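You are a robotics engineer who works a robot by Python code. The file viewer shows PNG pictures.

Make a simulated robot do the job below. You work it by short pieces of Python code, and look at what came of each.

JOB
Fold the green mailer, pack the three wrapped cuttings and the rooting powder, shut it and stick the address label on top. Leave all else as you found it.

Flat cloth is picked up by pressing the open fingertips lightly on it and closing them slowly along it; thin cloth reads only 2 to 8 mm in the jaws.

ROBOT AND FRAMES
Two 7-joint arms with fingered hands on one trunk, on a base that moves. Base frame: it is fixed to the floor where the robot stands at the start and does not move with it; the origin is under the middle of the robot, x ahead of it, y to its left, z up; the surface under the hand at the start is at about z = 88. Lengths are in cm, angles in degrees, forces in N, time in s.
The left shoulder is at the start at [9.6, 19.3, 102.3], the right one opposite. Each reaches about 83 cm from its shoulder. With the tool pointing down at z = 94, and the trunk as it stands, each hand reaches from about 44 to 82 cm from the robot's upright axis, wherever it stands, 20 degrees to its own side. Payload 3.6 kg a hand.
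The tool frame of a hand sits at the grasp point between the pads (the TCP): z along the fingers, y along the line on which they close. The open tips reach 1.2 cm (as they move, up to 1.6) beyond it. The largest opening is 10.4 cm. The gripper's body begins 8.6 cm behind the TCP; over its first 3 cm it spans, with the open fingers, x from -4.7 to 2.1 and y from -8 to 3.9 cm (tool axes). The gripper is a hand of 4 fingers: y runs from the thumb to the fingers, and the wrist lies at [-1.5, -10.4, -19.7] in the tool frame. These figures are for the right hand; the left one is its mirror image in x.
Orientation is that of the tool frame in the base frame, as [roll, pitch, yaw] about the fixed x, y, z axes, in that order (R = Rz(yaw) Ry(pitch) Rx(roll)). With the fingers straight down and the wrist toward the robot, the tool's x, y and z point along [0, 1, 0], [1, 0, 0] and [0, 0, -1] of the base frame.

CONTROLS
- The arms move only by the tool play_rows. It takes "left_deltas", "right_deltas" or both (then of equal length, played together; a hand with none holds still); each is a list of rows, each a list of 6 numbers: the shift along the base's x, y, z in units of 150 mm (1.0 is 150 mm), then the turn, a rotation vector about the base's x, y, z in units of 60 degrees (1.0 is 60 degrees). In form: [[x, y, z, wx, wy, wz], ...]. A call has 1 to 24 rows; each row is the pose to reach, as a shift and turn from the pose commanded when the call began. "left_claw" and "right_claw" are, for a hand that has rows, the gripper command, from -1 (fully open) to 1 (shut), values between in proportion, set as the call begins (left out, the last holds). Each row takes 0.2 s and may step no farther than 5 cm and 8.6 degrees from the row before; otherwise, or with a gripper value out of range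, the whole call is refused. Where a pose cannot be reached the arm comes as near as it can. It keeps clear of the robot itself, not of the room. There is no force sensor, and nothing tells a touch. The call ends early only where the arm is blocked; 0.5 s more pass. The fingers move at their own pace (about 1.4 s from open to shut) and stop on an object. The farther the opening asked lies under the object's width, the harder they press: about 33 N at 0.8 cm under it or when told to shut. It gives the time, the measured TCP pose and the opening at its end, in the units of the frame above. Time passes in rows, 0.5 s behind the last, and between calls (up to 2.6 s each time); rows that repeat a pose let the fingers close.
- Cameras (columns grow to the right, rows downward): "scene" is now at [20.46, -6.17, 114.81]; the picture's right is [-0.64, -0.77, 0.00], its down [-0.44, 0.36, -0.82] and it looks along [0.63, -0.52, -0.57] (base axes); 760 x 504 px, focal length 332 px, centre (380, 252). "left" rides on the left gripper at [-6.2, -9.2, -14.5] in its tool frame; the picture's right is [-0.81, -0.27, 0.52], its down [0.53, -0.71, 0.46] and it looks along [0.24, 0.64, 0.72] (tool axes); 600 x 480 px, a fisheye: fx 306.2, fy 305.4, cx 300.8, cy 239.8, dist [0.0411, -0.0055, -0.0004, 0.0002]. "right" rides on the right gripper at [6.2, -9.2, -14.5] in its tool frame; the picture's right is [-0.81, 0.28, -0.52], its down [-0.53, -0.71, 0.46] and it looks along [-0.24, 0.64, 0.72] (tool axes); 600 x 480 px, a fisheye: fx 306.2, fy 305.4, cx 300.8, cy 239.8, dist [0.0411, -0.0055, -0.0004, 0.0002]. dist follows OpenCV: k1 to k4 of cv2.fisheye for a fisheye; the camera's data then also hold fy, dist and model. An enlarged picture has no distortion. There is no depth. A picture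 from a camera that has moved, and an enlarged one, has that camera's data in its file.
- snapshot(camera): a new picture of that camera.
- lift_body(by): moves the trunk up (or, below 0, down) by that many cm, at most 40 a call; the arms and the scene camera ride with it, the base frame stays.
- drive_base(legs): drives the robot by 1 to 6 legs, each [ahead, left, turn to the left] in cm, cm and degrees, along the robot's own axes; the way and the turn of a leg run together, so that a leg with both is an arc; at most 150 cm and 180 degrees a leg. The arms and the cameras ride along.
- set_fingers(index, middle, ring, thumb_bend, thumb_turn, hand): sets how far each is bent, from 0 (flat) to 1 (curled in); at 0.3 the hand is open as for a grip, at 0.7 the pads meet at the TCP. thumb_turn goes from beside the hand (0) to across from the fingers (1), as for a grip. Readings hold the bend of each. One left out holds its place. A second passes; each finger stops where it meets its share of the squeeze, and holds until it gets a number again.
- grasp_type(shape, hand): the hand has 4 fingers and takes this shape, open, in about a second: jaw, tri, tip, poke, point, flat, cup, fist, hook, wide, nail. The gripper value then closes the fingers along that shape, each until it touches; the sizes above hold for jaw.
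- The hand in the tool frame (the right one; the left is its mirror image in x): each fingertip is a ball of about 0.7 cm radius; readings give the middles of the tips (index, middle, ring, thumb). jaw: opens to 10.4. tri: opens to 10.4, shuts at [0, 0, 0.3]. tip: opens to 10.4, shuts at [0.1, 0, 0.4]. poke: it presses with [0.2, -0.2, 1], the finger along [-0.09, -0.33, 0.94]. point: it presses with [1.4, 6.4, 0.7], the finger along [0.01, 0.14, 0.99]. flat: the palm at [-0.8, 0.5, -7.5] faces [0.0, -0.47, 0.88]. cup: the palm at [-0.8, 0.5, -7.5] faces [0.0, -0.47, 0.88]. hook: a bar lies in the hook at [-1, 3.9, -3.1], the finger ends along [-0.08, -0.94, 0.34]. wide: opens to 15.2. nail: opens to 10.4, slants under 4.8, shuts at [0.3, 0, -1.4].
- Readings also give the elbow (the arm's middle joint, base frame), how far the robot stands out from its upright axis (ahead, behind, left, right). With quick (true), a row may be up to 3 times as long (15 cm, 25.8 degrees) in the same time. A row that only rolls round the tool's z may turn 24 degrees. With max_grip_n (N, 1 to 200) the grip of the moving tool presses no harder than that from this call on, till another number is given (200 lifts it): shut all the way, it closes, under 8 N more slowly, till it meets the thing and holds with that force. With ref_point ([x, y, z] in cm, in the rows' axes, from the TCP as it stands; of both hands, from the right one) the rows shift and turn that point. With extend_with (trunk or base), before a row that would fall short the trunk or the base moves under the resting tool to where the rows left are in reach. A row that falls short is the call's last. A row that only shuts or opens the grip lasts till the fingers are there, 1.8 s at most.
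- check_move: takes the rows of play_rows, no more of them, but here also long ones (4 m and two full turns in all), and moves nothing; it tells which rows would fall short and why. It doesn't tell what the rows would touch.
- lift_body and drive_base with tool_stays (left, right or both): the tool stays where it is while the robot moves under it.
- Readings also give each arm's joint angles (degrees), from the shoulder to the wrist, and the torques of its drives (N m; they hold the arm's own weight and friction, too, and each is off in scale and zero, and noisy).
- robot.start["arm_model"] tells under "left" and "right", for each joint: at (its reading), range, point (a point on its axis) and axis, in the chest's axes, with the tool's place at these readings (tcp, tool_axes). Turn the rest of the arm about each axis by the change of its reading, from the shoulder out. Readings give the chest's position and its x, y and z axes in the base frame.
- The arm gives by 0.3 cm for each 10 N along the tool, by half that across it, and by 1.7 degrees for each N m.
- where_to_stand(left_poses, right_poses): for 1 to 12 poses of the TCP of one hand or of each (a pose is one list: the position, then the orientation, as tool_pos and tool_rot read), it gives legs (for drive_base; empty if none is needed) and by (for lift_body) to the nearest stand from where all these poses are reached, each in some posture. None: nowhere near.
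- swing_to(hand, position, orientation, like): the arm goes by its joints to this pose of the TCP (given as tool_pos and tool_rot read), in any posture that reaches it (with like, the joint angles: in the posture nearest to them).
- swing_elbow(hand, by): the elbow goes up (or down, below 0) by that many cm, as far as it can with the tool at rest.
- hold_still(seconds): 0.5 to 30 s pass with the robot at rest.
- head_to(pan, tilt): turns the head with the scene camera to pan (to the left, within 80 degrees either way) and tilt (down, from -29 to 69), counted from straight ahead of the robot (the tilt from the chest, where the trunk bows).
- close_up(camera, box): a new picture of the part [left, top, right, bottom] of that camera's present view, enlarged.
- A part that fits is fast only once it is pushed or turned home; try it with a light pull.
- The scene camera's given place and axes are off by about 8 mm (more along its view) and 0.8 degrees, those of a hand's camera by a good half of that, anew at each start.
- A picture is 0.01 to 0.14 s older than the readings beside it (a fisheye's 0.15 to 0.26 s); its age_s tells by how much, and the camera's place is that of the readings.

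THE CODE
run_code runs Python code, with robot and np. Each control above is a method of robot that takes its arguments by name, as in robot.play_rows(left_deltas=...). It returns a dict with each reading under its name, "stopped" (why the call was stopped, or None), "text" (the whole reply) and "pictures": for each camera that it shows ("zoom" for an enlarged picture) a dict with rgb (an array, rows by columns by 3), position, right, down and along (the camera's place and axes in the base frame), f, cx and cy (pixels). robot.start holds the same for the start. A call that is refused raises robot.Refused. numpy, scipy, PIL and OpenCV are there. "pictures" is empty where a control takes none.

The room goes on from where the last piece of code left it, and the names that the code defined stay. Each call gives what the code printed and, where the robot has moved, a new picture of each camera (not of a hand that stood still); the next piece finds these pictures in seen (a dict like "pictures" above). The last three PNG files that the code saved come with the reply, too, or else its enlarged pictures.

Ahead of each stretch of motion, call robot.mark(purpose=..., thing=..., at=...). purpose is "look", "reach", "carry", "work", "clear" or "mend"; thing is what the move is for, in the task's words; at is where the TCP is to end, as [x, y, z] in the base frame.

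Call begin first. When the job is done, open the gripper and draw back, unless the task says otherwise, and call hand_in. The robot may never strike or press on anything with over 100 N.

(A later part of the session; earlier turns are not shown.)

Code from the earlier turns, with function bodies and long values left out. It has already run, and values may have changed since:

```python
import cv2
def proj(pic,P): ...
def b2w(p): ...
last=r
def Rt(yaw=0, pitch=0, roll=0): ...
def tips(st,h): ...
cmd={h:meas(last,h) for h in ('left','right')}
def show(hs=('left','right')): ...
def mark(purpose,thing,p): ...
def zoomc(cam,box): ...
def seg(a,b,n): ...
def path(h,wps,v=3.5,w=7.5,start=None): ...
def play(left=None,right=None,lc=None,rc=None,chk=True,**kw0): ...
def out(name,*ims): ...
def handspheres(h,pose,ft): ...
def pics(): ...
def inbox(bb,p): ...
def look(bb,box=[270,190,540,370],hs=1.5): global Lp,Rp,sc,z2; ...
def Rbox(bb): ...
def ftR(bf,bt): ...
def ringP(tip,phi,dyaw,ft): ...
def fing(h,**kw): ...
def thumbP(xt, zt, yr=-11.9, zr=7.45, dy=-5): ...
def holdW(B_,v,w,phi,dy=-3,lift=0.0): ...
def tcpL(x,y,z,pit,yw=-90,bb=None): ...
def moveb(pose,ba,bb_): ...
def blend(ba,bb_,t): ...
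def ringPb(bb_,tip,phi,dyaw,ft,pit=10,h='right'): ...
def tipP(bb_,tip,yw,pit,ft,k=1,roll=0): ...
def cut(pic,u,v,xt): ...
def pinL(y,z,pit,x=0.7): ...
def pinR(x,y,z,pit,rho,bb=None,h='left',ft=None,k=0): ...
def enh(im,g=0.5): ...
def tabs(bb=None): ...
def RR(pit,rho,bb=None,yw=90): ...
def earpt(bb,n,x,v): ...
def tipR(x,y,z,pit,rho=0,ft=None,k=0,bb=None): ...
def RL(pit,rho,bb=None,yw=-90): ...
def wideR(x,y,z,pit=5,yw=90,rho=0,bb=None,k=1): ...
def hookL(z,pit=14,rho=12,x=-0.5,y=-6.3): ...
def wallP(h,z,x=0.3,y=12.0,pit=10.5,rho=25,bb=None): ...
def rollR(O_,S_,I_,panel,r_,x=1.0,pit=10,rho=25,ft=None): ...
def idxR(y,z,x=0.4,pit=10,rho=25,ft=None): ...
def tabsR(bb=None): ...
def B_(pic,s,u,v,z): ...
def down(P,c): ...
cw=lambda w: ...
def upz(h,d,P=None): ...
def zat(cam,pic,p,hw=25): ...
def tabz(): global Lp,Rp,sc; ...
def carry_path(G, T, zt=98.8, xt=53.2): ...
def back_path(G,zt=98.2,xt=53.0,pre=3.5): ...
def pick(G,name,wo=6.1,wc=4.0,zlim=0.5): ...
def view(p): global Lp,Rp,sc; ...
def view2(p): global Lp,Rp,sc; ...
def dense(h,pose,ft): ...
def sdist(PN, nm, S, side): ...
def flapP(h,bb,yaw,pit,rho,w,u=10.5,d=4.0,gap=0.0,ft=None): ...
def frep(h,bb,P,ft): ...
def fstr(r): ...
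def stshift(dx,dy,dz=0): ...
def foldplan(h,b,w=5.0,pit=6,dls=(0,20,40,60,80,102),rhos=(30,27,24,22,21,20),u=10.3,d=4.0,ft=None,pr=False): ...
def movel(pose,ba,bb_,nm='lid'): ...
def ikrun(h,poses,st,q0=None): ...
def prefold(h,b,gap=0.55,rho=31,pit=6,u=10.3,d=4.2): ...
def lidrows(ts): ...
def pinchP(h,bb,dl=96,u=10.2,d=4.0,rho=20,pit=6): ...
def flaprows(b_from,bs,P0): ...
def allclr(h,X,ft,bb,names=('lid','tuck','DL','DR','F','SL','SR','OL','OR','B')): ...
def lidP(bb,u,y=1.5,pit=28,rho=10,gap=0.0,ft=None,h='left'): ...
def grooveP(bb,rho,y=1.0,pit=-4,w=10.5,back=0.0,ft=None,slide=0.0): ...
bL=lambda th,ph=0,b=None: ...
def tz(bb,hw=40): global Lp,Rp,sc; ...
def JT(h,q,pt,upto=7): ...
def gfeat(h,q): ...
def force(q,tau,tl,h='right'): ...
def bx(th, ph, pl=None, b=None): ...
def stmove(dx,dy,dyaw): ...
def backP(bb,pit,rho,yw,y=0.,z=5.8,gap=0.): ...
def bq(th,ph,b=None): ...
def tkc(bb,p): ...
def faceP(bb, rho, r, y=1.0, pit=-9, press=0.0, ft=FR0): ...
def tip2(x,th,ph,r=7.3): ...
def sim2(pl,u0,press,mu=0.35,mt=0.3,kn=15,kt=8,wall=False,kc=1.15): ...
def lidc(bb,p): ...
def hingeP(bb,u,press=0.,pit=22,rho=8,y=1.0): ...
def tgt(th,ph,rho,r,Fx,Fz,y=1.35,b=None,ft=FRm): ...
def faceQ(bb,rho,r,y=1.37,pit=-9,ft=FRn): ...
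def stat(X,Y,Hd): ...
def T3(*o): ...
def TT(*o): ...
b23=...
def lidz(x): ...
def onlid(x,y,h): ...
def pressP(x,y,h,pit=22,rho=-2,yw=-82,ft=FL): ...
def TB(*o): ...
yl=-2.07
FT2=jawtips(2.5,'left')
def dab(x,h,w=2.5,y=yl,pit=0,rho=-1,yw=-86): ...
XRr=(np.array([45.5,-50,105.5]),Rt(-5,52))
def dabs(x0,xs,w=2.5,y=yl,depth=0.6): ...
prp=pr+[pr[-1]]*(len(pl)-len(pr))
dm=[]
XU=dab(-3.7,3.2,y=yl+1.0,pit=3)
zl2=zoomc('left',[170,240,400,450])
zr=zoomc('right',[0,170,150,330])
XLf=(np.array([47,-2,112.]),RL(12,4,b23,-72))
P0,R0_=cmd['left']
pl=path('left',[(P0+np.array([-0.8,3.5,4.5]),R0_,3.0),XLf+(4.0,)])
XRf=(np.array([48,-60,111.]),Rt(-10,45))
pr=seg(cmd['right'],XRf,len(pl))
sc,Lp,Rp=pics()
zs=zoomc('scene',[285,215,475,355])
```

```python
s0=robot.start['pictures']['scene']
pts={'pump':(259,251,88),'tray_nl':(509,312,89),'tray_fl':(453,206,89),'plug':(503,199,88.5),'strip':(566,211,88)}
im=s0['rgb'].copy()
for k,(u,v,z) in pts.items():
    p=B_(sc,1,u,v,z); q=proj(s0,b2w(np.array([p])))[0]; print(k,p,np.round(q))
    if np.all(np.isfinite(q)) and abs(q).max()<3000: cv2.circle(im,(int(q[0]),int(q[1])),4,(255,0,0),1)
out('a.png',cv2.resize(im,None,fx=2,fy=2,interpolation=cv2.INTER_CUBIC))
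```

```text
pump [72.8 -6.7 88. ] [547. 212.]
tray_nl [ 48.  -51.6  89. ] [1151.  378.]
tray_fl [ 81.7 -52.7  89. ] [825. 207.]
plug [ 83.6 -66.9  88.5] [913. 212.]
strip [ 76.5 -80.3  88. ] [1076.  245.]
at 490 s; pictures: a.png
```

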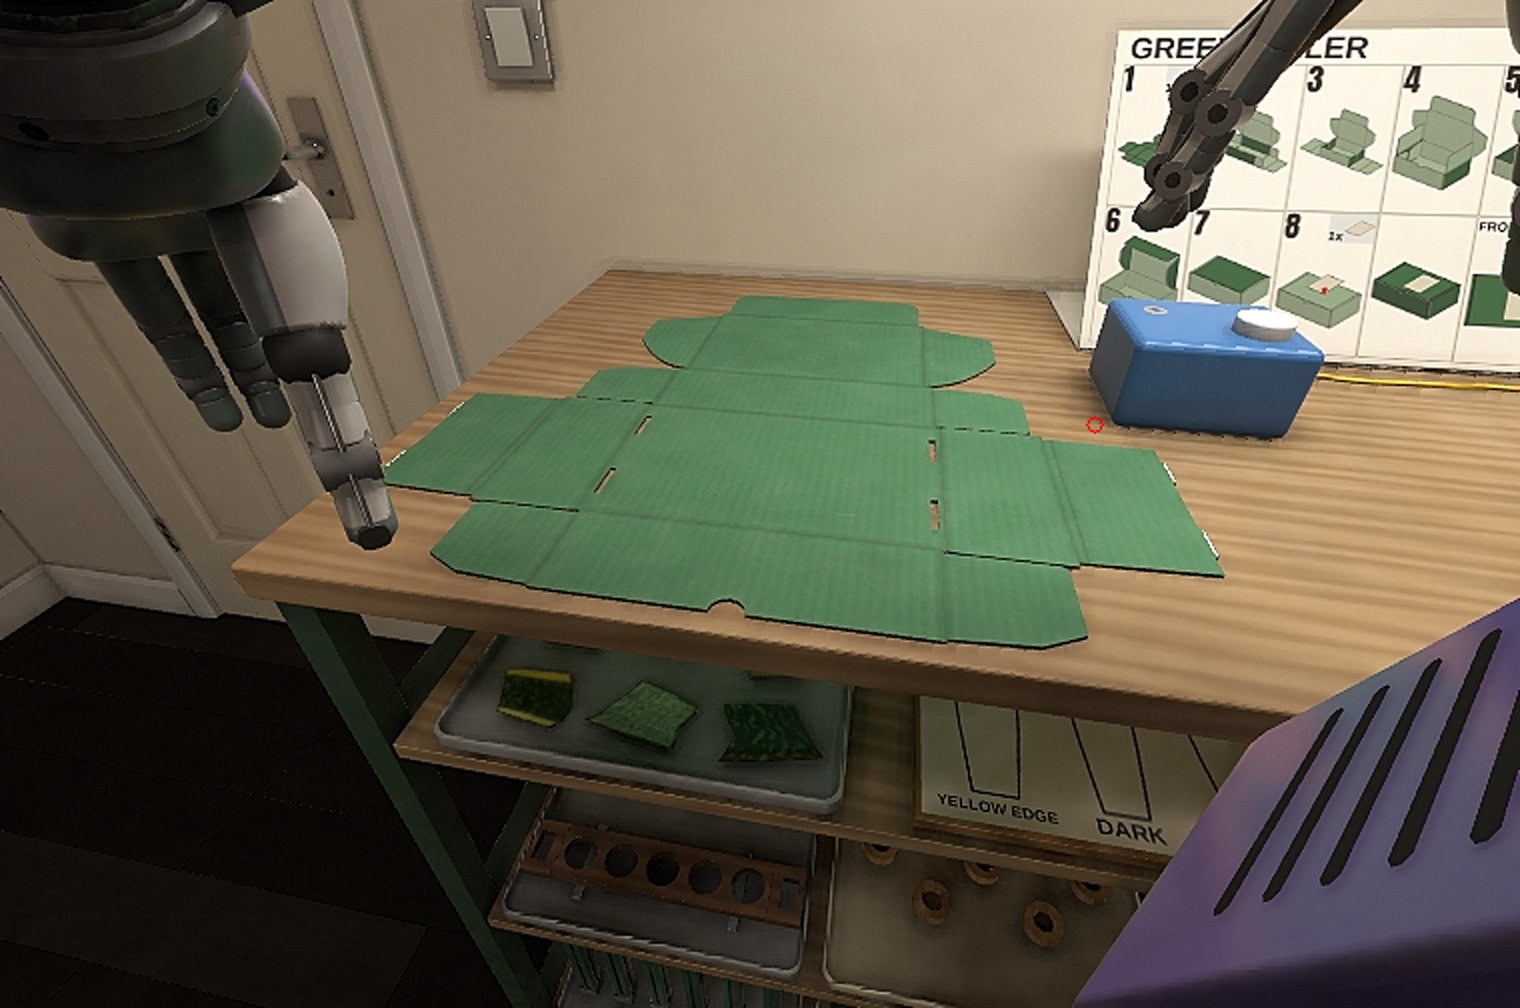

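Request:
hand_in()

```text
Handed in.
```

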